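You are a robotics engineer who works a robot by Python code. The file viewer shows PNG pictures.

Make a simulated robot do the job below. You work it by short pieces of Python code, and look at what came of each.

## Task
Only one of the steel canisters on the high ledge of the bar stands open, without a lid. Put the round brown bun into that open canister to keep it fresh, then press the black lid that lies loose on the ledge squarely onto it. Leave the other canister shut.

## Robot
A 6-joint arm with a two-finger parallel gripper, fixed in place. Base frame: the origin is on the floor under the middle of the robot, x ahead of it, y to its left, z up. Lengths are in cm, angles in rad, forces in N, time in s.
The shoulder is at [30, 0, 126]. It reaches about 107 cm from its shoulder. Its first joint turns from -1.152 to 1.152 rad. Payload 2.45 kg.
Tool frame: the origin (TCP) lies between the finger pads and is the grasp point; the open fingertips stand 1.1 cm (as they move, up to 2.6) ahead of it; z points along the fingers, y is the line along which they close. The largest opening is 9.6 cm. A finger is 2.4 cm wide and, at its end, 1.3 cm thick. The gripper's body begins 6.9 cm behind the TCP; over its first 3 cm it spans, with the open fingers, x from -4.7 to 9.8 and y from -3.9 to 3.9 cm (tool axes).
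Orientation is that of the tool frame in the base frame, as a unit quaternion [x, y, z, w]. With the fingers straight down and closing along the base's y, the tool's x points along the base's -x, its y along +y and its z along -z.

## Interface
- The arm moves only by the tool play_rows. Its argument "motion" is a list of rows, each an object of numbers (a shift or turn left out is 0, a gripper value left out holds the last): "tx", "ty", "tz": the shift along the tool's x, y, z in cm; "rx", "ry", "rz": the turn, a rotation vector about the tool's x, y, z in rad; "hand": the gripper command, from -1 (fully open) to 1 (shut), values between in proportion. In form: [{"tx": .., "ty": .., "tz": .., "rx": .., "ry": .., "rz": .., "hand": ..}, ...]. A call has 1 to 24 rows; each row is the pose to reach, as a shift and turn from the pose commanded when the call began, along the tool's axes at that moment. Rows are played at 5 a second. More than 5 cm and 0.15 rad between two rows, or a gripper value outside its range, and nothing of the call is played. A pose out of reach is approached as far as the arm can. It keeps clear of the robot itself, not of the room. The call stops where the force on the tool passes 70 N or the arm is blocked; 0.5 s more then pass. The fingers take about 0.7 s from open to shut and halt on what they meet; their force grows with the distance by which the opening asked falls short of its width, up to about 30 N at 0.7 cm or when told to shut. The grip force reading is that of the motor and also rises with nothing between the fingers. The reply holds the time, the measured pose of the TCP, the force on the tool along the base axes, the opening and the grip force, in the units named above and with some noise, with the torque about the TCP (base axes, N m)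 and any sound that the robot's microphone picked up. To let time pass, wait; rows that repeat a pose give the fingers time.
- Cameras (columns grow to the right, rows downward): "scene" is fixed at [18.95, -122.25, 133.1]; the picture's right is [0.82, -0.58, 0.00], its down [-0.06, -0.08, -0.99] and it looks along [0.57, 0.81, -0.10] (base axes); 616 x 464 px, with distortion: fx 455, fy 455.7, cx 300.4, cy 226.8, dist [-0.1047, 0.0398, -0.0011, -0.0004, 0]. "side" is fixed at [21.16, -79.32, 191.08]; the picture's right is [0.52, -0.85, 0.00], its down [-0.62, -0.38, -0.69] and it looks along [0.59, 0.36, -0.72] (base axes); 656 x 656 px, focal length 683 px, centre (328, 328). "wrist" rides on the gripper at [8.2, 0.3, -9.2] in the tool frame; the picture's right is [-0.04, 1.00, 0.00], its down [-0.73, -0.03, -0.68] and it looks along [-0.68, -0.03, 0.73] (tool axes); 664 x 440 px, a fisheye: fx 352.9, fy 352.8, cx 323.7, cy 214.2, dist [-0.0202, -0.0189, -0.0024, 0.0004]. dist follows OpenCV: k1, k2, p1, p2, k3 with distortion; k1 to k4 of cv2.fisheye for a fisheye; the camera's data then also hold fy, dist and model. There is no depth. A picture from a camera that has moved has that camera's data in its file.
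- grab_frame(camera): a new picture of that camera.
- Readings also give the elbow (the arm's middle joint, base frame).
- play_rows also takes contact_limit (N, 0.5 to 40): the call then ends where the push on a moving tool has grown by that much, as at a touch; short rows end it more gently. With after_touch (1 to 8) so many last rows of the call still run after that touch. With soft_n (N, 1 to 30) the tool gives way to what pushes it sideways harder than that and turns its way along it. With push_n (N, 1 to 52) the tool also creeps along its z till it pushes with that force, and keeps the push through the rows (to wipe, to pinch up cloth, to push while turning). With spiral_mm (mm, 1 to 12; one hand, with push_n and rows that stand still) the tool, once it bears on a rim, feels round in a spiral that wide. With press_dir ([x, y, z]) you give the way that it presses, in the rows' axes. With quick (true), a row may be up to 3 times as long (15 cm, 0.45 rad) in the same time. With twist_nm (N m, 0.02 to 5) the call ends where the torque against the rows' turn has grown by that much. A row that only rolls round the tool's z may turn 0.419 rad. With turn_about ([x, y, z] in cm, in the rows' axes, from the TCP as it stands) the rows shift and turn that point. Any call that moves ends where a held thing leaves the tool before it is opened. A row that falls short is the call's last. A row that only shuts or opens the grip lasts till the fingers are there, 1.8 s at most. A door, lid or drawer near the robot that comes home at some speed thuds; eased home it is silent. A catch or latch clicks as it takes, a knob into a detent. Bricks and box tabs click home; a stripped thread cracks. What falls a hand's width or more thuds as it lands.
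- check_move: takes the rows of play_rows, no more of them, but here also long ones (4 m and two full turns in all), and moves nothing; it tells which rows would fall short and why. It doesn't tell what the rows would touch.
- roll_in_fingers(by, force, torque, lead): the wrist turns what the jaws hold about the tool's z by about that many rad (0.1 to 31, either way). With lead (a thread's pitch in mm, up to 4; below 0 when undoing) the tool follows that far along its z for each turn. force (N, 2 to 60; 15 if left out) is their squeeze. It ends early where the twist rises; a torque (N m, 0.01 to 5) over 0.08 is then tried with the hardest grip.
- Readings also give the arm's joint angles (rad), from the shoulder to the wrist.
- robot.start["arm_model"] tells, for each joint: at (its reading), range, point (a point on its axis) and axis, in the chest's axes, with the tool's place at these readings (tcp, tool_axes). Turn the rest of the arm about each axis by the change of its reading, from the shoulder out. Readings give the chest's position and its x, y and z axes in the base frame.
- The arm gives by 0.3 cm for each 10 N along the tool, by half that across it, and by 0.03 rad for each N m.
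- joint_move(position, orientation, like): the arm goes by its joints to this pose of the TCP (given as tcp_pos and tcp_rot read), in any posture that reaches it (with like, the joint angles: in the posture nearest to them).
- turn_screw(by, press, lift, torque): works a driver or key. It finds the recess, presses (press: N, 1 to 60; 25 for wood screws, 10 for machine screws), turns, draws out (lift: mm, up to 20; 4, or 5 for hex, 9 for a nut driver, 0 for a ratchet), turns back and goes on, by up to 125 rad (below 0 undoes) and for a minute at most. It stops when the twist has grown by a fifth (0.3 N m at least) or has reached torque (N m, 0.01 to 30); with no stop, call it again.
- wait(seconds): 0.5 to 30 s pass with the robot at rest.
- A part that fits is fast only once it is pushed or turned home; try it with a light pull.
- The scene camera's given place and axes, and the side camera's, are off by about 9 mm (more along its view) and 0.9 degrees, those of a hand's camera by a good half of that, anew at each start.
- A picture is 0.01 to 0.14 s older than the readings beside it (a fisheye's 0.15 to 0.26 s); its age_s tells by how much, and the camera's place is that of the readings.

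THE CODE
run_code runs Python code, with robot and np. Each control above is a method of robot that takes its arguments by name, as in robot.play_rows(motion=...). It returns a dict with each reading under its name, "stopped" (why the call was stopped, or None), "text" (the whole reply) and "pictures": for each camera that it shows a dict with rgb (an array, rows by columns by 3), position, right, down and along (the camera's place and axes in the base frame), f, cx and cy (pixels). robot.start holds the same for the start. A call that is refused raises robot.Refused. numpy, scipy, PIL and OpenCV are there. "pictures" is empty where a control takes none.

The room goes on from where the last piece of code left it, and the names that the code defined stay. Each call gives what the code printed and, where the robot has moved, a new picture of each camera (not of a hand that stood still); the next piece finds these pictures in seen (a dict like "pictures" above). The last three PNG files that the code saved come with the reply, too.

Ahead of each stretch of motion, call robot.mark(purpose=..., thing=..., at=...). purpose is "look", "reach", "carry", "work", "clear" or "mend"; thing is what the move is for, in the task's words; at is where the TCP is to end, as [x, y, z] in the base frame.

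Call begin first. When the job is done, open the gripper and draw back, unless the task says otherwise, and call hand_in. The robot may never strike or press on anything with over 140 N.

Request:
begin()

```text
The code runs in /workdir/runs/start0.
time_s: 0.0
tcp_pos: [60.42, 10.04, 67.4]
tcp_rot: [0.0, 1.0, 0.0, 0.0]
wrist_force: [-0.3, 1.0, 0.1]
ft_torque: [0.04, 0.01, 0.02]
width: 9.62
gripper_force: 0.0
joint angles: [-0.319, -0.251, 0.0, 2.126, 0.0, -1.873, 0.321]
elbow: [23.31, -2.28, 81.68]
chest position: [30.15, 0.15, 126.04]
chest axes: [[1.0, 0.0, -0.0016], [0.0, 1.0, -0.0002], [0.0016, 0.0002, 1.0]]
at 0 s; pictures: scene, wrist, side
```

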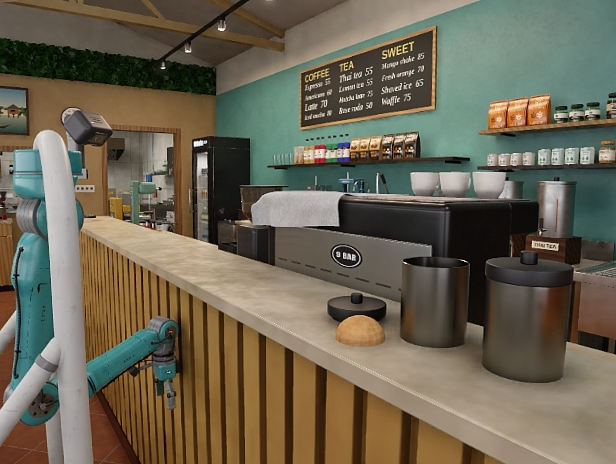

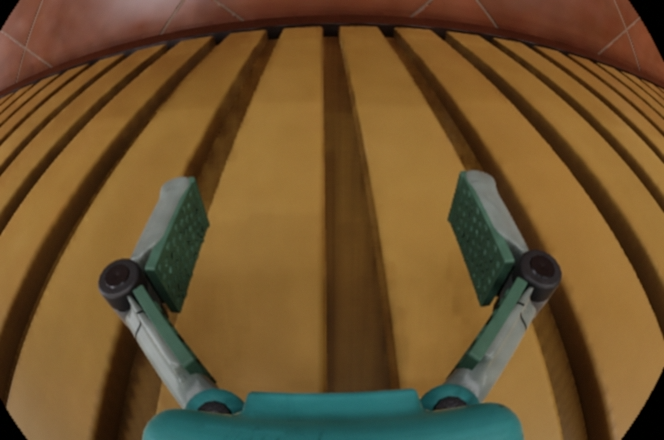

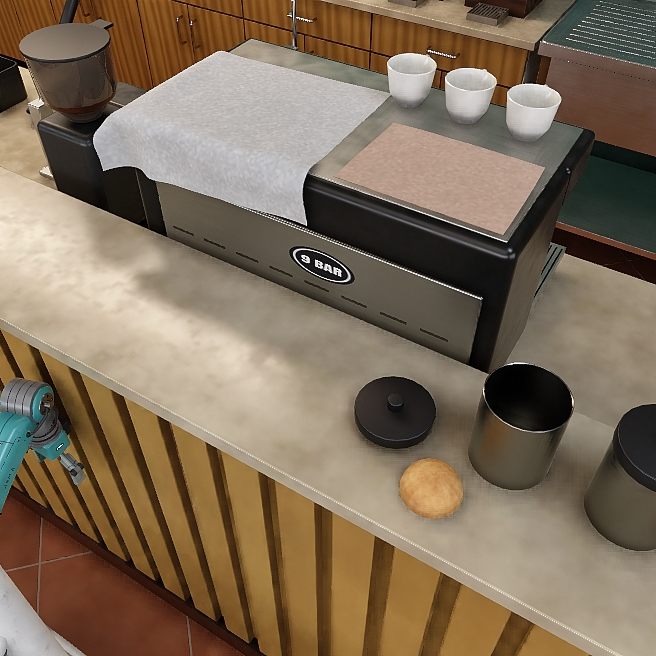

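```python
import cv2, json
from PIL import Image
S=robot.start
print(S.keys())
print(S['arm_model'])
for k,p in S['pictures'].items():
    print(k,{a:(b if a!='rgb' else b.shape) for a,b in p.items()})
def crop(rgb,box,s,name):
    x0,y0,x1,y1=box
    im=cv2.resize(rgb[y0:y1,x0:x1],None,fx=s,fy=s,interpolation=cv2.INTER_CUBIC)
    Image.fromarray(im).save(name)
crop(S['pictures']['scene']['rgb'],(310,230,590,400),4,'a.png')
crop(S['pictures']['side']['rgb'],(336,340,656,570),4,'b.png')
```

```text
dict_keys(['stopped', 'text', 'time_s', 'tcp_pos', 'tcp_rot', 'wrist_force', 'ft_torque', 'width', 'gripper_force', 'joint angles', 'elbow', 'chest position', 'chest axes', 'pictures', 'arm_model'])
{'at': [-0.32009, -0.2508, 0.0, 2.12511, 0.0, -1.87326, 0.32044], 'range': [[-1.11701, 1.11701], [-1.46608, 2.16421], [0.0, 0.0], [0.03491, 2.56563], [-2.86234, 2.86234], [-2.00713, 2.00713], [-3.00197, 3.00197]], 'point': [[-0.21, -0.02, 10.08], [-0.2, -0.02, 0.08], [-3.32, -1.06, -12.86], [-6.84, -2.24, -44.07], [5.77, 1.94, -44.2], [30.07, 10.0, -36.13], [30.09, 10.01, -43.13]], 'axis': [[0.0016, 0.0002, -1.0], [0.3147, -0.9492, 0.0003], [0.0, 0.0, 0.0], [0.3147, -0.9492, 0.0003], [0.9053, 0.3003, 0.3004], [0.3147, -0.9492, 0.0004], [0.0026, 0.0005, -1.0]], 'slides': [False, False, False, False, False, False, False], 'tcp': [30.13, 10.01, -58.29], 'tool_axes': [[-1.0, 0.0004, -0.0026], [0.0004, 1.0, 0.0005], [0.0026, 0.0005, -1.0]]}
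scene {'position': array([  18.95, -122.25,  133.1 ]), 'right': array([ 0.8167, -0.577 ,  0.    ]), 'down': array([-0.0595, -0.0842, -0.9947]), 'along': array([ 0.5739,  0.8124, -0.1031]), 'f': 455.0, 'cx': 300.4, 'cy': 226.8, 'fy': 455.7, 'dist': array([-0.1047,  0.0398, -0.0011, -0.0004,  0.    ]), 'model': 'radial', 'age_s': 0.076, 'rgb': (464, 616, 3)}
wrist {'position': array([52.11, 10.32, 76.63]), 'right': array([0.0425, 0.9991, 0.0013]), 'down': array([ 0.7342, -0.0322,  0.6782]), 'along': array([ 0.6776, -0.0278, -0.7349]), 'f': 352.9, 'cx': 323.7, 'cy': 214.2, 'fy': 352.8, 'dist': array([-0.0202, -0.0189, -0.0024,  0.0004]), 'model': 'fisheye', 'age_s': 0.234, 'rgb': (440, 664, 3)}
side {'position': array([ 21.16, -79.32, 191.08]), 'right': array([ 0.5211, -0.8535,  0.    ]), 'down': array([-0.6161, -0.3762, -0.692 ]), 'along': array([ 0.5906,  0.3606, -0.7219]), 'f': 682.6, 'cx': 328.0, 'cy': 328.0, 'age_s': 0.09, 'rgb': (656, 656, 3)}
at 0 s; pictures: a.png, b.png
```

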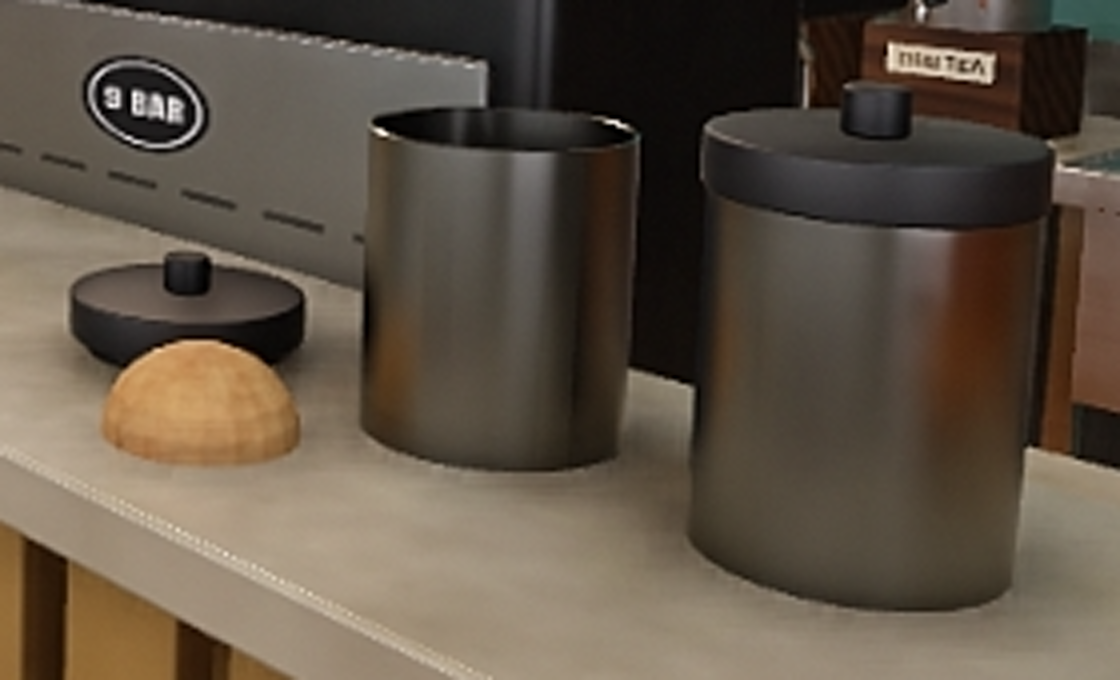

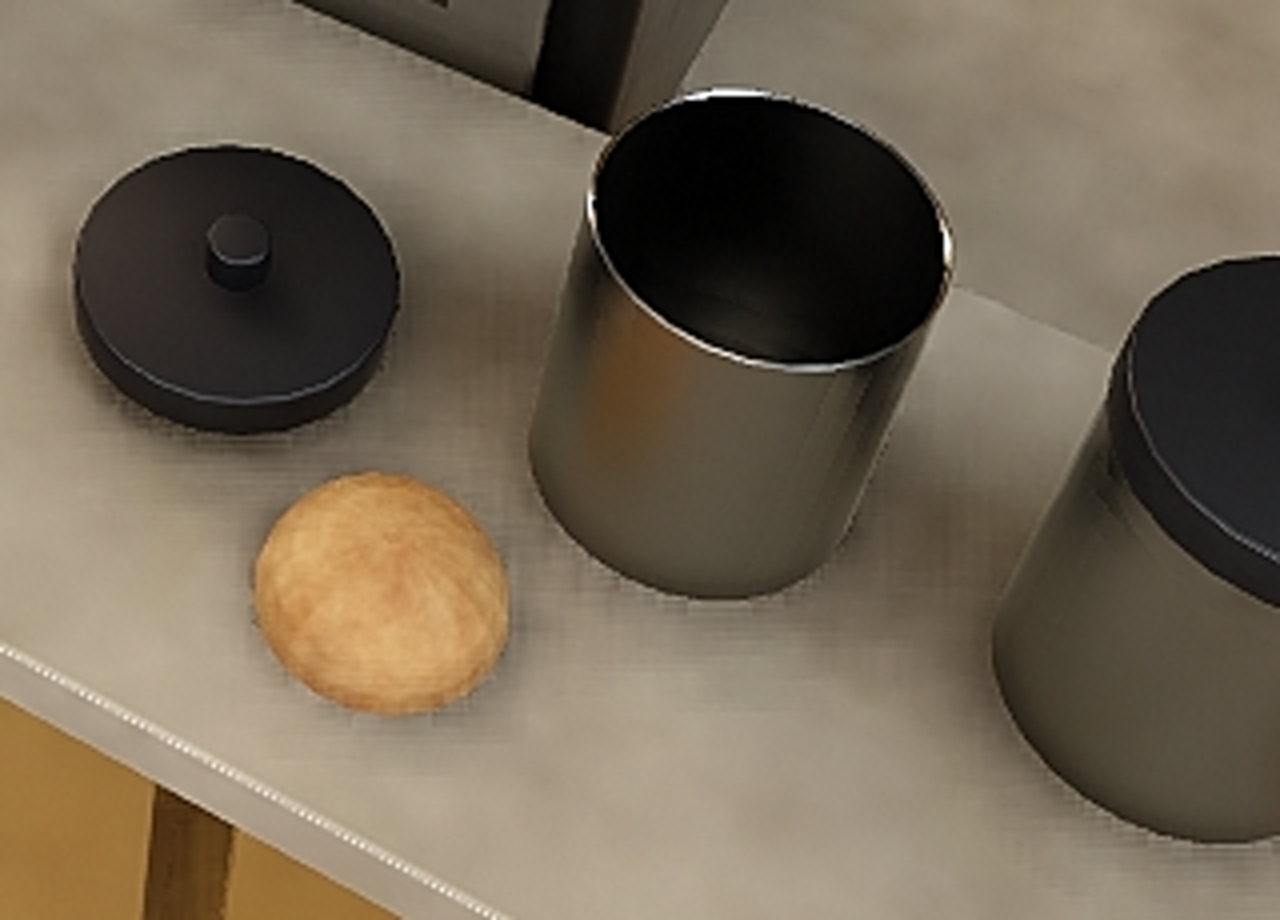

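```python
from scipy.spatial.transform import Rotation as Rot, Slerp
from scipy.optimize import least_squares
np.set_printoptions(precision=3,suppress=True,linewidth=150)
def camR(c):
    M=np.array([c['right'],c['down'],c['along']],float)
    u,s,vt=np.linalg.svd(M); return u@vt
def K(c): return np.array([[c['f'],0,c['cx']],[0,c.get('fy',c['f']),c['cy']],[0,0,1.]])
def proj(c,P):
    P=np.atleast_2d(np.array(P,float)); Q=(P-c['position'])@camR(c).T
    if c.get('model')=='fisheye':
        r=np.hypot(Q[:,0],Q[:,1]); th=np.arctan2(r,Q[:,2]); k=c['dist']
        td=th*(1+k[0]*th**2+k[1]*th**4+k[2]*th**6+k[3]*th**8)
        s=td/np.maximum(r,1e-9)
        return np.c_[c['f']*Q[:,0]*s+c['cx'],c['fy']*Q[:,1]*s+c['cy']]
    d=np.array(c.get('dist',np.zeros(5)),float)
    return cv2.projectPoints(Q.reshape(-1,1,3),np.zeros(3),np.zeros(3),K(c),d)[0].reshape(-1,2)
def ray(c,uv):
    uv=np.array(uv,float).reshape(-1,1,2)
    if c.get('model')=='fisheye':
        n=cv2.fisheye.undistortPoints(uv,K(c),np.array(c['dist'],float)).reshape(-1,2)
    else:
        n=cv2.undistortPoints(uv,K(c),np.array(c.get('dist',np.zeros(5)),float)).reshape(-1,2)
    d=np.c_[n,np.ones(len(n))]@camR(c)
    d/=np.linalg.norm(d,axis=1)[:,None]
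    return d
def tri(obs):
    A=np.zeros((3,3));b=np.zeros(3)
    for c,uv in obs:
        d=ray(c,uv)[0];M=np.eye(3)-np.outer(d,d);A+=M;b+=M@c['position']
    P=np.linalg.solve(A,b)
    return P,[np.linalg.norm(np.cross(P-c['position'],ray(c,uv)[0])) for c,uv in obs]
def onz(c,uv,z):
    d=ray(c,uv); t=(z-c['position'][2])/d[:,2]
    return c['position']+d*t[:,None]
sc=S['pictures']['scene'];sd=S['pictures']['side']
A=lambda x,y:(310+(x+.5)/4-.5,230+(y+.5)/4-.5)
B=lambda x,y:(336+(x+.5)/4-.5,340+(y+.5)/4-.5)
print('knob top',tri([(sc,A(187,258)),(sd,B(239,239))]))
print('lid top',tri([(sc,A(187,291)),(sd,B(237,272))]))
print('can top',tri([(sc,A(505,128)),(sd,B(770,230))]))
print('bun',tri([(sc,A(201,425)),(sd,B(382,605))]))
print('tcp',proj(sc,S['tcp_pos']),proj(sd,S['tcp_pos']))
crop(sc['rgb'],(120,300,220,430),7,'a.png')
crop(sd['rgb'],(0,370,120,510),7,'b.png')
```

```text
knob top (array([ 80.198, -55.153, 109.998]), [np.float64(0.0687861621432296), np.float64(0.06878616214322078)])
lid top (array([ 80.019, -55.335, 108.329]), [np.float64(0.11034060057437971), np.float64(0.1103406005743512)])
can top (array([ 83.013, -72.675, 119.018]), [np.float64(0.11175773857249417), np.float64(0.11175773857247526)])
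bun (array([ 71.394, -65.78 , 106.011]), [np.float64(0.14368758290695058), np.float64(0.14368758290695285)])
tcp [[163.625 393.564]] [[ 64.717 459.055]]
at 0 s; pictures: a.png, b.png
```

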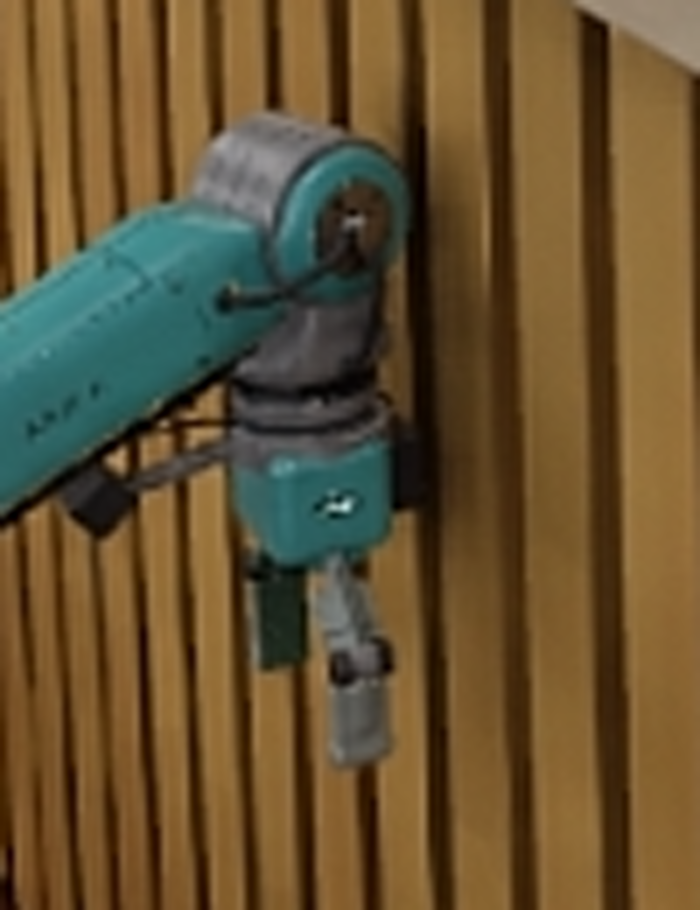

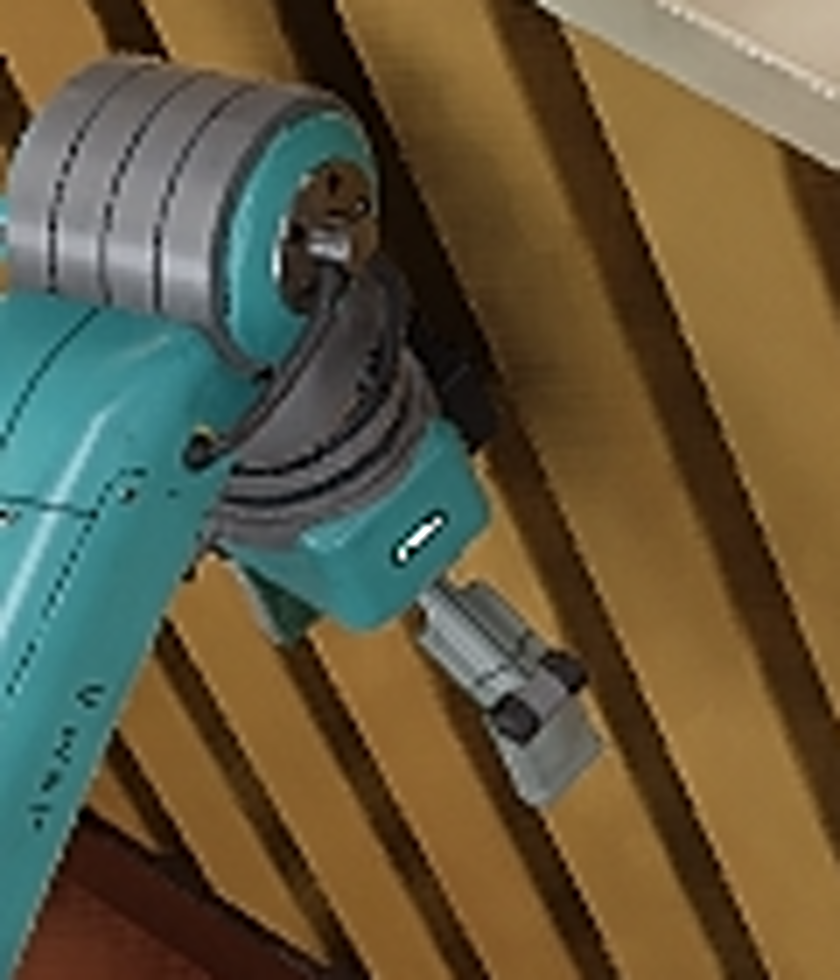

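```python
def circ(c,r,z,n=360):
    t=np.linspace(0,2*np.pi,n,endpoint=False);return np.c_[c[0]+r*np.cos(t),c[1]+r*np.sin(t),np.full(n,z)]
def dcurve(cam,pts3,uv):
    pp=proj(cam,pts3);uv=np.atleast_2d(uv);out=[]
    a=pp;b=np.roll(pp,-1,0);ab=b-a
    for p in uv:
        t=np.clip(((p-a)*ab).sum(1)/np.maximum((ab*ab).sum(1),1e-12),0,1)
        dd=np.linalg.norm(a+ab*t[:,None]-p,axis=1);i=dd.argmin()
        out.append(dd[i]*np.sign(ab[i,0]*(p-a[i])[1]-ab[i,1]*(p-a[i])[0]))
    return np.array(out)
rimB=[B(*p) for p in [(587,205),(610,137),(665,101),(730,89),(800,100),(880,141),(935,196),(954,250),(937,312),(880,361),(810,373),(730,358),(660,322),(607,262)]]
rimA=[A(*p) for p in [(369,124),(420,109),(500,106),(580,112),(641,133),(590,149),(520,151),(440,146),(390,137)]]
botB=[B(*p) for p in [(529,460),(545,515),(590,561),(650,590),(720,600),(780,588),(830,555)]]
botA=[A(*p) for p in [(361,428),(400,454),(460,467),(530,471),(590,466),(617,452)]]
def res(p):
    x,y,r,zt,zb=p
    return np.r_[dcurve(sd,circ((x,y),r,zt),rimB),dcurve(sc,circ((x,y),r,zt),rimA),dcurve(sd,circ((x,y),r,zb),botB),dcurve(sc,circ((x,y),r,zb),botA)]
o=least_squares(res,[83,-72.7,6,119,105]);print('can',o.x,o.fun)
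zl=o.x[4]
print('edge side',onz(sd,[B(0,648),B(500,915),(0,320),(200,427),(600,640)],zl))
print('edge scene',onz(sc,[A(0,450),A(480,675)],zl))
print('far edge',onz(sd,[B(300,0),B(610,135),B(1100,350),(0,168)],zl))
# bun
print('bun',onz(sd,[B(254,592),B(511,610),B(385,715)],zl+.8), onz(sc,[A(102,430),A(301,430),A(200,465)],zl+.3))
print('lid',onz(sd,[B(75,272),B(400,275),B(235,145),B(240,401)],108.2))
print('knob',onz(sd,[B(207,240),B(270,240)],110))
print('can2',onz(sd,[B(993,650),B(1100,803),B(1240,842)],zl),onz(sc,[A(690,535),A(900,610),A(1012,578)],zl))
```

```text
can [ 83.168 -72.589   5.976 119.06  105.436] [-0.521  0.204  0.216  0.457  0.174 -0.195  0.697  0.896 -0.03   0.18  -0.469 -1.256 -1.365 -1.593  0.387 -1.004 -0.71  -0.555 -1.927 -0.256  0.001
  0.425  0.755 -0.294  1.591  1.54   0.949  0.45   0.149  0.4    0.566  0.383 -0.39  -0.893 -0.728 -1.803]
edge side [[ 63.101 -54.961 105.436]
 [ 63.282 -73.794 105.436]
 [ 62.847  13.684 105.436]
 [ 63.192 -30.774 105.436]
 [ 63.781 -91.813 105.436]]
edge scene [[ 63.576 -61.83  105.436]
 [ 63.761 -87.469 105.436]]
far edge [[ 96.243 -50.033 105.436]
 [ 96.098 -64.22  105.436]
 [ 95.82  -84.257 105.436]
 [ 95.318  52.108 105.436]]
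bun [[ 69.244 -61.683 106.236]
 [ 73.294 -69.684 106.236]
 [ 67.351 -67.653 106.236]] [[ 68.196 -63.09  105.736]
 [ 75.224 -68.272 105.736]
 [ 68.768 -68.783 105.736]]
lid [[ 76.806 -50.02  108.2  ]
 [ 83.083 -60.571 108.2  ]
 [ 85.499 -52.294 108.2  ]
 [ 74.864 -58.048 108.2  ]]
knob [[ 79.461 -54.125 110.   ]
 [ 80.688 -56.134 110.   ]]
can2 [[ 81.101 -84.591 105.436]
 [ 77.332 -89.356 105.436]
 [ 78.367 -93.694 105.436]] [[ 79.127 -85.095 105.436]
 [ 79.021 -93.496 105.436]
 [ 84.773 -94.754 105.436]]
at 0 s; pictures: none, as the robot has not moved
```

```python
wr=S['pictures']['wrist']
crop(wr['rgb'],(80,150,280,440),4,'a.png')
crop(wr['rgb'],(400,150,600,440),4,'b.png')
fr=[robot.grab_frame(camera='scene') for i in range(6)]
print(fr[0].keys())
def avg(cam,n=8):
    ps=[robot.grab_frame(camera=cam)['pictures'][cam] for i in range(n)]
    p=dict(ps[-1]);p['rgb']=np.mean([q['rgb'] for q in ps],0).round().astype(np.uint8)
    if cam=='wrist':
        for k in ['position','right','down','along']: p[k]=np.mean([q[k] for q in ps],0)
    return p
sc0=avg('scene');sd0=avg('side')
crop(sc0['rgb'],(320,280,400,355),12,'c.png')
```

```text
dict_keys(['stopped', 'text', 'taken', 'pictures'])
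at 0 s; pictures: a.png, b.png, c.png
```

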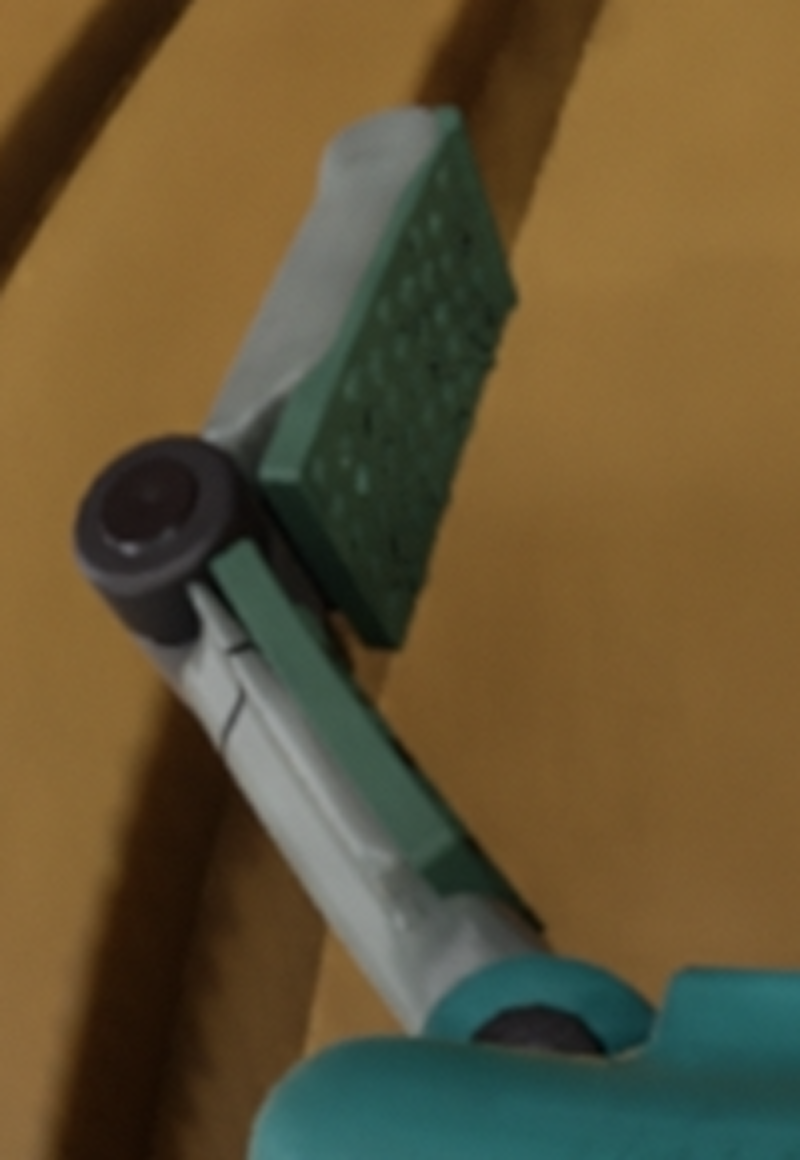

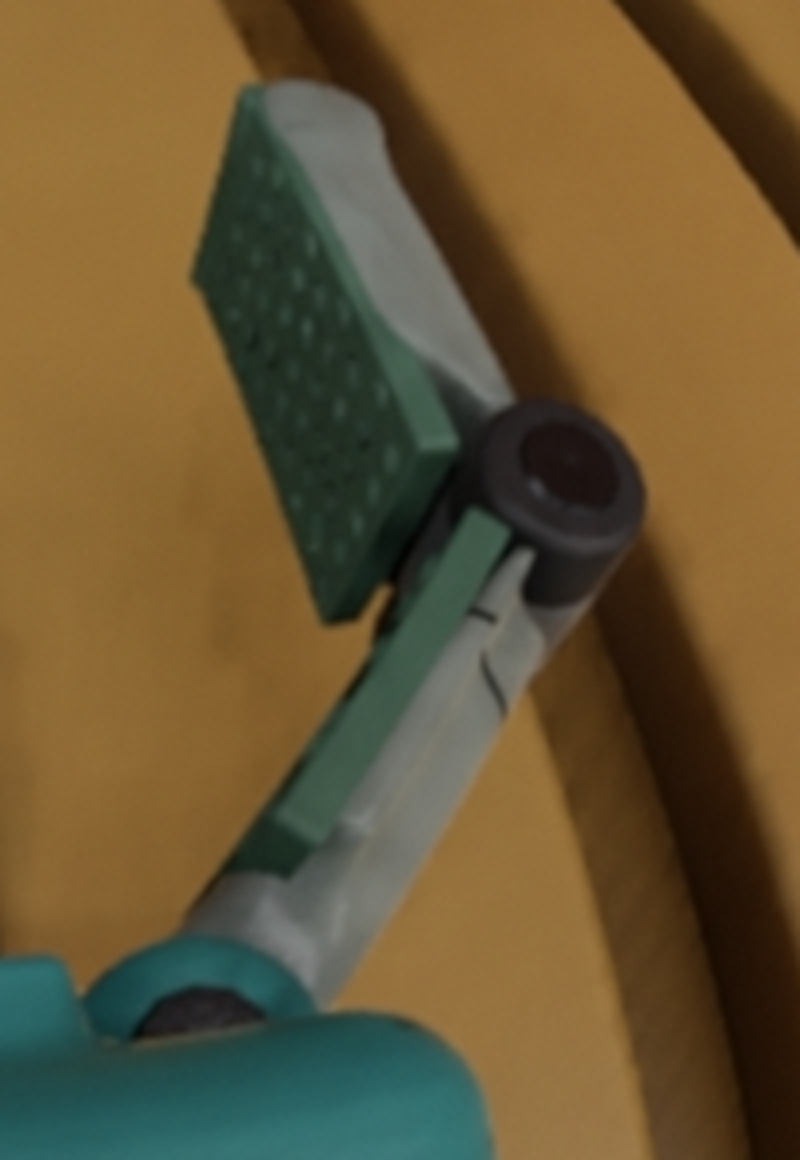

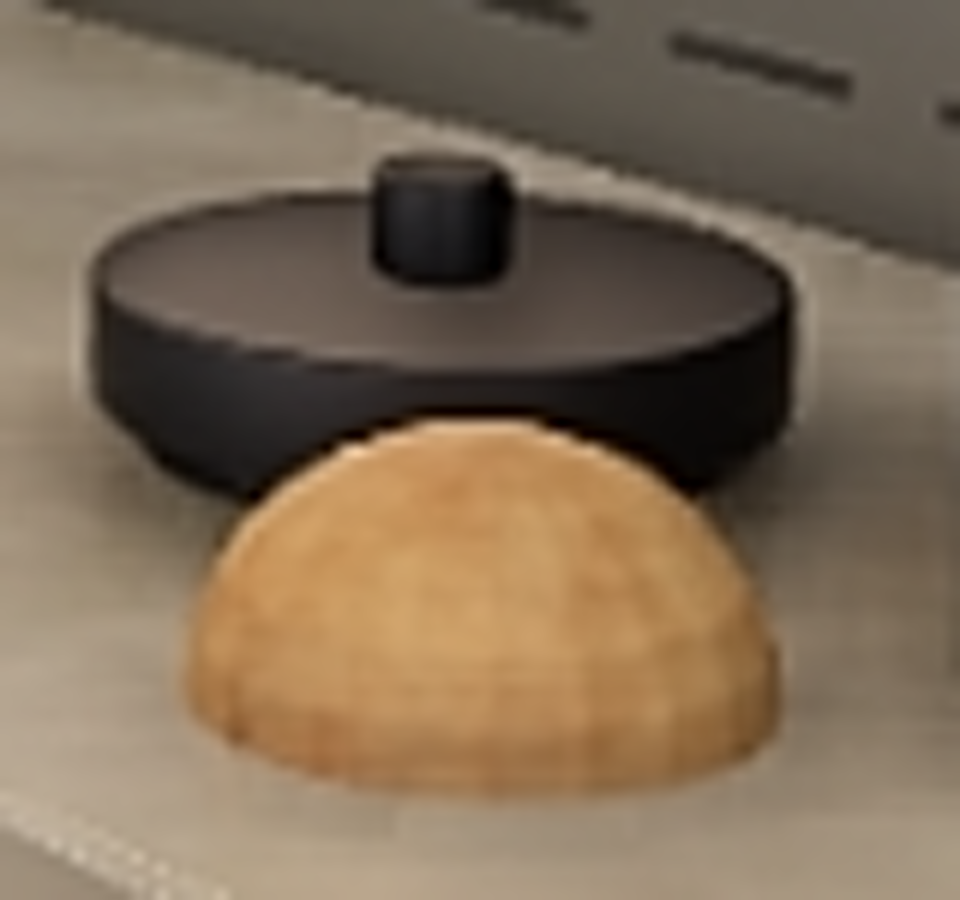

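```python
def totool(c,pos,quat):
    R=Rot.from_quat(quat).as_matrix();d=dict(c)
    d['position']=R.T@(c['position']-np.array(pos))
    for k in['right','down','along']: d[k]=R.T@c[k]
    return d
wt=totool(wr,S['tcp_pos'],S['tcp_rot']);print({k:wt[k] for k in['position','right','down','along']})
def onx(c,uv,x,ax=0):
    d=ray(c,uv); t=(x-c['position'][ax])/d[:,ax]; return c['position']+d*t[:,None]
L=lambda x,y:(80+(x+.5)/4-.5,150+(y+.5)/4-.5)
Rr=lambda x,y:(400+(x+.5)/4-.5,150+(y+.5)/4-.5)
print('left pad on y',onx(wt,[L(458,110),L(518,298),L(298,478),L(400,648)],-4.8,1))
print('right pad on y',onx(wt,[Rr(243,90),Rr(191,275),Rr(420,450),Rr(326,624)],4.8,1))
print('left',onx(wt,[L(458,110),L(298,478),L(322,160),L(205,430)],1.1),onx(wt,[L(148,497),L(76,530)],1.4))
print('right',onx(wt,[Rr(243,90),Rr(420,450),Rr(383,130),Rr(512,400)],1.1),onx(wt,[Rr(570,463),Rr(646,495)],1.4))
print('base joints',onx(wt,[L(540,1050),Rr(198,1030)],1.6))
AM=S['arm_model'];chest=np.array(S['chest position']);CA=np.array(S['chest axes']).T
def fk(q,allp=False):
    T=np.eye(4);pts=[]
    for i in range(7):
        ax=np.array(AM['axis'][i]);p=np.array(AM['point'][i])
        pts.append(chest+CA@(T[:3,:3]@p+T[:3,3]))
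        if np.linalg.norm(ax)<.5: continue
        R=Rot.from_rotvec(ax/np.linalg.norm(ax)*(q[i]-AM['at'][i])).as_matrix()
        M=np.eye(4);M[:3,:3]=R;M[:3,3]=p-R@p;T=T@M
    P=chest+CA@(T[:3,:3]@np.array(AM['tcp'])+T[:3,3]);R=CA@T[:3,:3]@np.array(AM['tool_axes']).T
    return (P,R,np.array(pts)) if allp else (P,R)
idx=[0,1,3,4,5,6];rng=np.array(AM['range'])
def ik(P,R,q0):
    def f(x):
        q=np.zeros(7);q[idx]=x;p,r=fk(q)
        return np.r_[p-P,30*Rot.from_matrix(r@R.T).as_rotvec()]
    x0=np.clip(np.array(q0)[idx],rng[idx,0]+1e-4,rng[idx,1]-1e-4)
    o=least_squares(f,x0,bounds=(rng[idx,0],rng[idx,1]));q=np.zeros(7);q[idx]=o.x
    return q,np.linalg.norm(o.fun)
R0=Rot.from_quat([0,1,0,0]).as_matrix()
def Rd(yaw): return Rot.from_euler('z',yaw).as_matrix()@R0
q0=np.array(S['joint angles']);print(fk(q0,True))
for P in [(54,8,75),(52,0,90),(52,0,100),(52,0,110),(54,-20,100),(54,-30,112),(55,-45,115),(71.3,-65.7,107),(71.3,-65.7,125),(83.1,-72.6,118),(83.1,-72.6,128),(80,-55.3,110),(80,-55.3,128)]:
    q,e=ik(np.array(P,float),Rd(0),q0);print(P,q,round(e,2),fk(q,True)[2][3])
```

```text
{'position': array([ 8.31,  0.28, -9.23]), 'right': array([-0.043,  0.999, -0.001]), 'down': array([-0.734, -0.032, -0.678]), 'along': array([-0.678, -0.028,  0.735])}
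left pad on y [[ 1.154 -4.8    0.778]
 [-1.194 -4.8    0.701]
 [ 1.262 -4.8   -3.644]
 [-0.913 -4.8   -3.683]]
right pad on y [[ 1.29   4.8    0.335]
 [-1.078  4.8    0.476]
 [ 1.488  4.8   -3.933]
 [-0.687  4.8   -3.894]]
left [[ 1.1   -4.838  0.853]
 [ 1.1   -4.917 -3.516]
 [ 1.1   -6.069  0.217]
 [ 1.1   -5.947 -3.074]] [[ 1.4   -5.955 -3.979]
 [ 1.4   -6.514 -4.321]]
right [[ 1.1    4.922  0.595]
 [ 1.1    5.057 -3.632]
 [ 1.1    6.137 -0.009]
 [ 1.1    6.033 -3.246]] [[ 1.4    6.044 -4.112]
 [ 1.4    6.591 -4.472]]
base joints [[ 1.6   -2.139 -7.563]
 [ 1.6    2.419 -7.558]]
(array([60.204, 10.118, 67.728]), array([[-1.   ,  0.002,  0.002],
       [ 0.002,  1.   ,  0.001],
       [-0.002,  0.001, -1.   ]]), array([[ 29.956,   0.132, 136.12 ],
       [ 29.95 ,   0.13 , 126.12 ],
       [ 26.806,  -0.91 , 113.186],
       [ 23.229,  -2.094,  81.983],
       [ 35.843,   2.072,  81.841],
       [ 60.16 ,  10.105,  89.888],
       [ 60.175,  10.116,  82.888]]))
(54, 8, 75) [-0.316 -0.375  0.     2.399  0.    -2.007  0.316] 0.64 [18.102 -3.754 83.193]
(52, 0, 90) [ 0.006 -0.411  0.     2.566  0.    -2.007 -0.006] 11.11 [15.921  0.209 83.677]
(52, 0, 100) [ 0.006 -0.319  0.     2.566  0.    -2.007 -0.006] 19.98 [19.88   0.186 82.568]
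(52, 0, 110) [ 0.006 -0.193  0.     2.566  0.    -2.007 -0.006] 28.51 [25.447  0.154 81.646]
(54, -20, 100) [ 0.697 -0.183  0.     2.566  0.    -2.007 -0.697] 17.58 [26.848  2.729 81.602]
(54, -30, 112) [ 0.897  0.058  0.     2.566  0.    -2.007 -0.897] 24.72 [34.119 -5.092 81.921]
(55, -45, 115) [ 1.064  0.462  0.     2.168  0.    -2.007 -1.064] 23.76 [ 41.352 -20.413  88.094]
(71.3, -65.7, 107) [ 1.01   1.237  0.     0.771  0.    -2.007 -1.01 ] 3.28 [ 53.031 -36.616 115.404]
(71.3, -65.7, 125) [ 1.01   1.725  0.     0.224  0.    -2.007 -1.01 ] 3.15 [ 53.009 -36.581 137.003]
(83.1, -72.6, 118) [ 0.94   1.636  0.     0.196  0.    -1.724 -0.94 ] 5.46 [ 55.997 -35.512 133.124]
(83.1, -72.6, 128) [ 0.94   1.746  0.     0.196  0.    -1.801 -0.94 ] 7.16 [ 55.386 -34.676 137.929]
(80, -55.3, 110) [ 0.836  1.334  0.     0.634  0.    -2.007 -0.836] 6.86 [ 59.593 -32.699 119.682]
(80, -55.3, 128) [ 0.836  1.857  0.     0.035  0.    -1.98  -0.836] 4.66 [ 57.783 -30.695 142.644]
at 0 s; pictures: none, as the robot has not moved
```

```python
def az(P): return np.arctan2(P[1]-0.13,P[0]-29.95)
def Rt(yaw,tilt,roll=0.,side=0.):
    # tilt>0: fingers lean outward (along yaw direction)
    return Rot.from_euler('z',yaw).as_matrix()@Rot.from_euler('x',side).as_matrix()@Rot.from_euler('y',-tilt).as_matrix()@R0@Rot.from_euler('z',roll).as_matrix()
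qg=np.array([1,1.2,0,.7,0,-1.5,0])
for nm,P in [('bun',(71.3,-65.7,107)),('bun+8',(71.3,-65.7,115)),('bun+',(71.3,-65.7,124)),('can',(83.1,-72.6,113)),('can',(83.1,-72.6,118)),('can+',(83.1,-72.6,123)),('can++',(83.1,-72.6,127)),('lid',(80,-55.3,110)),('lid+',(80,-55.3,118)),('lid+',(80,-55.3,127))]:
    P=np.array(P,float);ok=[]
    for t in range(-40,100,4):
        q,e=ik(P,Rt(az(P),np.radians(t)),qg)
        if e<.05: ok.append((t,round(q[5],2),round(fk(q,True)[2][3][2])))
    print(nm,P,[(a,float(b),c) for a,b,c in ok])
```

```text
bun [ 71.3 -65.7 107. ] [(20, -1.98, 104), (24, -1.93, 102), (28, -1.89, 101), (32, -1.83, 100), (36, -1.78, 98), (40, -1.71, 97), (44, -1.65, 96), (48, -1.58, 95), (52, -1.51, 94), (56, -1.43, 93), (60, -1.35, 92), (64, -1.26, 91), (68, -1.17, 90), (72, -1.08, 89), (76, -0.99, 89), (80, -0.89, 88), (84, -0.79, 88), (88, -0.69, 87), (92, -0.58, 87), (96, -0.48, 86)]
bun+8 [ 71.3 -65.7 115. ] [(28, -1.99, 106), (32, -1.94, 105), (36, -1.89, 103), (40, -1.84, 102), (44, -1.78, 101), (48, -1.71, 99), (52, -1.64, 98), (56, -1.57, 97), (60, -1.49, 96), (64, -1.41, 95), (68, -1.33, 94), (72, -1.24, 93), (76, -1.15, 92), (80, -1.06, 91), (84, -0.96, 90), (88, -0.86, 90), (92, -0.76, 89), (96, -0.65, 89)]
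bun+ [ 71.3 -65.7 124. ] [(36, -1.99, 110), (40, -1.94, 108), (44, -1.89, 107), (48, -1.83, 106), (52, -1.77, 104), (56, -1.7, 103), (60, -1.63, 102), (64, -1.56, 100), (68, -1.48, 99), (72, -1.4, 98), (76, -1.31, 97), (80, -1.22, 96), (84, -1.13, 95), (88, -1.04, 94), (92, -0.94, 93), (96, -0.84, 92)]
can [ 83.1 -72.6 113. ] [(16, -1.52, 130), (20, -1.62, 122), (24, -1.63, 119), (28, -1.61, 116), (32, -1.59, 114), (36, -1.55, 112), (40, -1.51, 110), (44, -1.46, 108), (48, -1.4, 106), (52, -1.34, 105), (56, -1.28, 104), (60, -1.21, 102), (64, -1.14, 101), (68, -1.06, 100), (72, -0.98, 99), (76, -0.89, 98), (80, -0.8, 97), (84, -0.71, 96), (88, -0.61, 96), (92, -0.52, 95), (96, -0.41, 95)]
can [ 83.1 -72.6 118. ] [(20, -1.63, 127), (24, -1.66, 123), (28, -1.65, 120), (32, -1.63, 117), (36, -1.6, 115), (40, -1.56, 113), (44, -1.52, 111), (48, -1.46, 110), (52, -1.41, 108), (56, -1.35, 106), (60, -1.28, 105), (64, -1.21, 104), (68, -1.13, 102), (72, -1.06, 101), (76, -0.97, 100), (80, -0.89, 99), (84, -0.8, 98), (88, -0.7, 98), (92, -0.61, 97), (96, -0.51, 96)]
can+ [ 83.1 -72.6 123. ] [(20, -1.55, 135), (24, -1.67, 127), (28, -1.68, 124), (32, -1.66, 121), (36, -1.64, 119), (40, -1.6, 117), (44, -1.56, 115), (48, -1.51, 113), (52, -1.46, 111), (56, -1.4, 110), (60, -1.34, 108), (64, -1.27, 107), (68, -1.2, 105), (72, -1.13, 104), (76, -1.05, 103), (80, -0.96, 102), (84, -0.87, 101), (88, -0.78, 100), (92, -0.69, 99), (96, -0.59, 98)]
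can++ [ 83.1 -72.6 127. ] [(24, -1.64, 132), (28, -1.68, 128), (32, -1.67, 125), (36, -1.66, 122), (40, -1.63, 120), (44, -1.59, 118), (48, -1.55, 116), (52, -1.5, 114), (56, -1.44, 112), (60, -1.38, 111), (64, -1.32, 109), (68, -1.25, 108), (72, -1.18, 107), (76, -1.1, 105), (80, -1.02, 104), (84, -0.93, 103), (88, -0.84, 102), (92, -0.75, 101), (96, -0.66, 100)]
lid [ 80.  -55.3 110. ] [(28, -1.99, 101), (32, -1.94, 100), (36, -1.88, 98), (40, -1.82, 97), (44, -1.76, 96), (48, -1.69, 95), (52, -1.61, 94), (56, -1.54, 93), (60, -1.46, 92), (64, -1.37, 91), (68, -1.28, 90), (72, -1.19, 89), (76, -1.09, 88), (80, -1.0, 88), (84, -0.89, 87), (88, -0.79, 87), (92, -0.69, 86), (96, -0.58, 86)]
lid+ [ 80.  -55.3 118. ] [(36, -2.0, 104), (40, -1.94, 102), (44, -1.88, 101), (48, -1.82, 100), (52, -1.75, 99), (56, -1.68, 97), (60, -1.6, 96), (64, -1.52, 95), (68, -1.44, 94), (72, -1.35, 93), (76, -1.26, 92), (80, -1.16, 91), (84, -1.07, 90), (88, -0.97, 90), (92, -0.86, 89), (96, -0.76, 88)]
lid+ [ 80.  -55.3 127. ] [(44, -1.99, 108), (48, -1.94, 106), (52, -1.87, 105), (56, -1.81, 104), (60, -1.74, 102), (64, -1.67, 101), (68, -1.59, 100), (72, -1.51, 99), (76, -1.42, 97), (80, -1.33, 96), (84, -1.24, 95), (88, -1.15, 94), (92, -1.05, 93), (96, -0.95, 92)]
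at 0 s; pictures: none, as the robot has not moved
```

```python
ZL=105.4
print('slat foot',onz(wr,[(300,27),(360,27),(240,33),(430,31)],8),onz(sd,[(250,640),(120,545)],8))
print('machine',tri([(sc,(432,246)),(sd,(483,298))]),tri([(sc,(346,256)),(sd,(322,265))]),onz(sd,[(507,243),(594,131)],125))
def dbox(P,lo,hi):
    d=np.maximum(np.maximum(np.array(lo)-P,P-np.array(hi)),0);return np.linalg.norm(d,axis=-1)
def dcyl(P,c,r,z0,z1):
    a=np.maximum(np.hypot(P[:,0]-c[0],P[:,1]-c[1])-r,0);b=np.maximum(np.maximum(z0-P[:,2],P[:,2]-z1),0);return np.hypot(a,b)
def spheres(q):
    P,R,p=fk(q,True);o={}
    seg=lambda a,b,n:np.linspace(a,b,n)
    o['upper']=(seg(p[1],p[3],8),6.5)
    o['fore']=(np.r_[seg(p[3],p[4],5),seg(p[4],p[5],12)],5.0)
    T=lambda v:P+np.array(v,float)@R.T
    o['hand']=(T([(0,0,-z) for z in(11,14,17,20)]),5.0)
    o['cam']=(T([(8.4,0,-9.4)]),2.5)
    o['fing']=(T([(0,s*5.4,z) for s in(-1,1) for z in(0,-2,-4)]),1.3)
    return o
def clear(q,parts=None):
    out={}
    for k,(P,r) in spheres(q).items():
        if parts and k not in parts: continue
        d=np.min([dbox(P,(63.2,-300,101.5),(96,300,ZL)),dbox(P,(68,-300,0),(96,300,ZL)),dbox(P,(99,-64,90),(150,30,128)),dcyl(P,(83.2,-72.6),6,ZL,119.1),dcyl(P,(83.2,-90.2),6.2,ZL,124)],0)
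        out[k]=round(float(d.min()-r),1)
    return out
print(clear(q0))
for nm,P in [('bun',(71.3,-65.7,107.8)),('lid',(80,-55.3,111))]:
    P=np.array(P,float)
    for t in (10,15,20,25,30,35,40):
        for yaw in (-60,-30,0,20,40,60):
            q,e=ik(P,Rt(np.radians(yaw),np.radians(t)),qg)
            if e<.05: print(nm,t,yaw,q,clear(q,['upper','fore','hand','cam']))
```

```text
slat foot [[66.526  5.265  8.   ]
 [66.935 16.741  8.   ]
 [66.577 -6.555  8.   ]
 [67.257 30.716  8.   ]] [[ 65.15  -28.853   8.   ]
 [ 67.024  18.078   8.   ]]
machine (array([ 97.693, -60.144, 119.034]), [np.float64(0.14100176532682873), np.float64(0.14100176532681863)]) (array([ 97.791, -31.465, 112.824]), [np.float64(0.15753246450015854), np.float64(0.15753246450012476)]) [[104.731 -60.232 125.   ]
 [144.1   -62.036 125.   ]]
{'upper': 29.6, 'fore': 2.8, 'hand': 2.8, 'cam': 13.7, 'fing': 6.5}
bun 20 -60 [ 1.006  0.965  0.     1.374 -0.015 -1.99   0.032] {'upper': 5.9, 'fore': 2.6, 'hand': 6.1, 'cam': 5.9}
bun 20 -30 [ 1.06   0.983  0.     1.333  0.194 -2.006 -0.427] {'upper': 7.5, 'fore': 4.5, 'hand': 6.5, 'cam': 6.0}
bun 25 -60 [ 1.005  0.921  0.     1.449 -0.019 -1.934  0.031] {'upper': 6.4, 'fore': 2.4, 'hand': 6.9, 'cam': 4.9}
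bun 25 -30 [ 1.073  0.943  0.     1.399  0.24  -1.954 -0.415] {'upper': 8.4, 'fore': 4.9, 'hand': 7.4, 'cam': 5.1}
bun 30 -60 [ 1.004  0.877  0.     1.518 -0.023 -1.872  0.031] {'upper': 7.0, 'fore': 2.3, 'hand': 6.9, 'cam': 3.8}
bun 30 -30 [ 1.086  0.903  0.     1.46   0.285 -1.896 -0.406] {'upper': 9.3, 'fore': 5.4, 'hand': 6.9, 'cam': 4.2}
bun 35 -60 [ 1.003  0.833  0.     1.58  -0.026 -1.803  0.03 ] {'upper': 7.7, 'fore': 2.4, 'hand': 6.4, 'cam': 2.8}
bun 35 -30 [ 1.099  0.863  0.     1.515  0.329 -1.832 -0.401] {'upper': 10.2, 'fore': 5.9, 'hand': 6.4, 'cam': 3.4}
bun 40 -60 [ 1.002  0.79   0.     1.636 -0.03  -1.728  0.03 ] {'upper': 8.6, 'fore': 2.3, 'hand': 5.8, 'cam': 1.7}
bun 40 -30 [ 1.112  0.823  0.     1.563  0.372 -1.763 -0.398] {'upper': 11.3, 'fore': 6.4, 'hand': 5.8, 'cam': 2.5}
lid 30 -60 [ 0.8    0.882  0.     1.618 -0.134 -1.987  0.161] {'upper': 1.0, 'fore': -2.7, 'hand': 10.1, 'cam': 7.0}
lid 30 -30 [ 0.89   0.888  0.     1.606  0.197 -1.991 -0.239] {'upper': 3.4, 'fore': -0.5, 'hand': 10.1, 'cam': 7.0}
lid 35 -60 [ 0.794  0.841  0.     1.677 -0.154 -1.918  0.156] {'upper': 1.8, 'fore': -3.0, 'hand': 9.6, 'cam': 6.0}
lid 35 -30 [ 0.899  0.847  0.     1.662  0.226 -1.924 -0.233] {'upper': 4.4, 'fore': -0.4, 'hand': 9.6, 'cam': 6.0}
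lid 35 0 [ 0.978  0.913  0.     1.509  0.547 -1.988 -0.641] {'upper': 5.7, 'fore': 1.8, 'hand': 8.8, 'cam': 6.0}
lid 40 -60 [ 0.787  0.799  0.     1.73  -0.172 -1.844  0.154] {'upper': 2.9, 'fore': -3.6, 'hand': 9.0, 'cam': 4.9}
lid 40 -30 [ 0.908  0.806  0.     1.714  0.253 -1.85  -0.229] {'upper': 5.7, 'fore': 0.1, 'hand': 9.0, 'cam': 4.9}
lid 40 0 [ 0.997  0.88   0.     1.544  0.614 -1.926 -0.63 ] {'upper': 6.7, 'fore': 2.4, 'hand': 9.0, 'cam': 4.9}
at 0 s; pictures: none, as the robot has not moved
```

```python
def clear_raw(q):
    out={}
    for k,(P,r) in spheres(q).items():
        d=np.min([dbox(P,(63.0,-300,101.5),(96,300,ZL)),dbox(P,(66.8,-300,0),(96,300,ZL)),dbox(P,(97.5,-64,90),(150,30,128)),dcyl(P,(83.2,-72.6),6,ZL,119.1),dcyl(P,(83.2,-90.2),6.2,ZL,124)],0)
        out[k]=d.min()-r
    return out
def clear(q): return {k:round(float(v),1) for k,v in clear_raw(q).items()}
Pg=np.array([64.5,-58.5,118.]);Rg=Rt(np.radians(-47),np.radians(47))
qe,e=ik(Pg,Rg,qg);print(qe,e,clear(qe))
def bez(C,s):
    from math import comb
    n=len(C)-1;s=np.asarray(s)[:,None]
    return sum(comb(n,i)*(1-s)**(n-i)*s**i*np.array(C[i],float) for i in range(n+1))
ss=np.linspace(0,1,30)
def mk(x):
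    C=[q0]
    for j in range(3):
        q=np.zeros(7);q[idx]=x[6*j:6*j+6];C.append(q)
    return C+[qe]
def cost(x):
    Q=bez(mk(x),ss);r=[];Ps=[]
    for s,q in zip(ss,Q):
        c=clear_raw(q);need=min(5.0,1.3+25*s)
        r+=[3*max(0,need-v) for v in c.values()]
        r+=[300*max(0,-1.96-q[5]),300*max(0,q[3]-2.48),300*max(0,q[0]-1.085)]
        Ps.append(fk(q)[0])
    return np.r_[r,np.diff(Ps,axis=0).ravel(),25*np.diff(Q,axis=0).ravel()]
x0=np.concatenate([np.array(v)[idx] for v in([0.3,-.4,0,2.3,0,-1.9,0],[1.1,0,0,2.3,0,-1.8,0],[1.1,.6,0,2.3,0,-1.8,0])])
o=least_squares(cost,x0,max_nfev=40)
C1=mk(o.x)
for q in bez(C1,np.linspace(0,1,15)): print(q,fk(q)[0],clear(q))
```

```text
[ 1.105  0.789  0.     1.989  0.225 -1.969 -0.109] 5.790817019204361e-15 {'upper': 11.5, 'fore': 9.1, 'hand': 15.5, 'cam': 12.2, 'fing': 11.3}
[-0.319 -0.251  0.     2.126  0.    -1.873  0.321] [60.204 10.118 67.728] {'upper': 29.4, 'fore': 1.6, 'hand': 1.6, 'cam': 12.5, 'fing': 5.3}
[-0.156 -0.341  0.     2.245 -0.035 -1.856  0.292] [58.429  3.856 69.723] {'upper': 30.6, 'fore': 4.6, 'hand': 4.0, 'cam': 14.7, 'fing': 6.3}
[ 0.039 -0.376  0.     2.328 -0.052 -1.858  0.262] [57.61  -2.063 72.037] {'upper': 31.1, 'fore': 5.5, 'hand': 5.2, 'cam': 15.5, 'fing': 6.2}
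[ 0.245 -0.366  0.     2.384 -0.062 -1.872  0.232] [57.244 -8.062 74.543] {'upper': 30.9, 'fore': 4.9, 'hand': 5.9, 'cam': 15.5, 'fing': 5.7}
[ 0.447 -0.321  0.     2.422 -0.071 -1.892  0.202] [ 56.847 -14.412  77.352] {'upper': 30.1, 'fore': 4.9, 'hand': 5.4, 'cam': 15.3, 'fing': 5.3}
[ 0.631 -0.249  0.     2.448 -0.082 -1.914  0.173] [ 56.04  -21.048  80.636] {'upper': 29.0, 'fore': 6.0, 'hand': 5.7, 'cam': 15.3, 'fing': 5.4}
[ 0.788 -0.156  0.     2.466 -0.098 -1.933  0.144] [ 54.722 -27.628  84.521] {'upper': 27.5, 'fore': 7.5, 'hand': 6.6, 'cam': 15.7, 'fing': 6.3}
[ 0.912 -0.05   0.     2.477 -0.117 -1.948  0.115] [ 53.128 -33.724  89.028] {'upper': 25.9, 'fore': 9.5, 'hand': 7.3, 'cam': 14.7, 'fing': 7.6}
[ 1.001  0.066  0.     2.481 -0.137 -1.957  0.085] [ 51.733 -39.016  94.047] {'upper': 24.4, 'fore': 12.0, 'hand': 8.4, 'cam': 13.9, 'fing': 6.9}
[ 1.055  0.186  0.     2.473 -0.151 -1.96   0.056] [ 51.067 -43.391  99.353] {'upper': 22.9, 'fore': 13.4, 'hand': 9.2, 'cam': 13.5, 'fing': 5.9}
[ 1.081  0.308  0.     2.449 -0.152 -1.959  0.026] [ 51.546 -46.934 104.638] {'upper': 21.1, 'fore': 13.5, 'hand': 10.4, 'cam': 13.0, 'fing': 5.1}
[ 1.085  0.43   0.     2.4   -0.129 -1.954 -0.005] [ 53.38  -49.879 109.555] {'upper': 19.1, 'fore': 12.7, 'hand': 11.7, 'cam': 12.1, 'fing': 4.7}
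[ 1.08   0.551  0.     2.316 -0.069 -1.952 -0.037] [ 56.522 -52.551 113.722] {'upper': 16.5, 'fore': 11.3, 'hand': 13.0, 'cam': 11.6, 'fing': 6.9}
[ 1.08   0.67   0.     2.184  0.043 -1.955 -0.071] [ 60.569 -55.314 116.696] {'upper': 13.6, 'fore': 9.7, 'hand': 14.4, 'cam': 11.6, 'fing': 9.8}
[ 1.105  0.789  0.     1.989  0.225 -1.969 -0.109] [ 64.5 -58.5 118. ] {'upper': 11.5, 'fore': 9.1, 'hand': 15.5, 'cam': 12.2, 'fing': 11.3}
at 0 s; pictures: none, as the robot has not moved
```

```python
cur={'P':np.array(S['tcp_pos'],float),'R':Rot.from_quat(S['tcp_rot']).as_matrix(),'q':q0}
def rows_for(poses,hand=None):
    out=[]
    for i,(P,R) in enumerate(poses):
        t=cur['R'].T@(np.array(P)-cur['P']);r=Rot.from_matrix(cur['R'].T@R).as_rotvec()
        d=dict(zip(['tx','ty','tz','rx','ry','rz'],[round(float(v),4) for v in np.r_[t,r]]))
        h=hand[i] if isinstance(hand,(list,np.ndarray)) else hand
        if h is not None: d['hand']=float(h)
        out.append(d)
    return out
def resample(poses,n=None,vmax=4.6,wmax=.13,ramp=3):
    P=np.array([p for p,_ in poses]);R=Rot.from_matrix(np.array([r for _,r in poses]))
    dl=np.maximum(np.linalg.norm(np.diff(P,axis=0),axis=1)/vmax,(R[:-1].inv()*R[1:]).magnitude()/wmax)+1e-9
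    s=np.r_[0,np.cumsum(dl)]
    def prof(n): i=np.arange(n);return np.minimum(1,np.minimum(i+1,n-i)/ramp)
    if n is None:
        n=1
        while prof(n).sum()<s[-1]: n+=1
    w=prof(n);u=np.minimum(np.cumsum(w)/w.sum()*s[-1],s[-1])
    sl=Slerp(s,R)
    return [(np.array([np.interp(a,s,P[:,k]) for k in range(3)]),sl(a).as_matrix()) for a in u]
def line(P,R=None,n=20):
    R=cur['R'] if R is None else R
    sl=Slerp([0,1],Rot.from_matrix(np.array([cur['R'],R])))
    return [(cur['P']+(np.array(P)-cur['P'])*s,sl(s).as_matrix()) for s in np.linspace(0,1,n)]
log=[]
def play(poses,hand=None,**kw):
    r=robot.play_rows(motion=rows_for(poses,hand),**kw);log.append(r)
    print(r['text'])
    if r['stopped'] or 'push_n' in kw or 'soft_n' in kw:
        cur['P']=np.array(r['tcp_pos'],float);cur['R']=Rot.from_quat(r['tcp_rot']).as_matrix()
    else:
        cur['P']=np.array(poses[-1][0],float);cur['R']=poses[-1][1]
        print('err',np.array(r['tcp_pos'])-cur['P'],Rot.from_matrix(Rot.from_quat(r['tcp_rot']).as_matrix()@cur['R'].T).as_rotvec())
    cur['q']=np.array(r['joint angles']);return r
raw=[fk(q) for q in bez(C1,np.linspace(0,1,100))]
off=cur['P']-raw[0][0]
raw=[(p+off*(1-i/99),Rot.from_matrix(r).as_matrix()) for i,(p,r) in enumerate(raw)]
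path1=resample(raw);print(len(path1))
print(robot.check_move(motion=rows_for(path1))['text'])
```

```text
23
every row is in reach
at 0 s; pictures: scene, wrist, side
```

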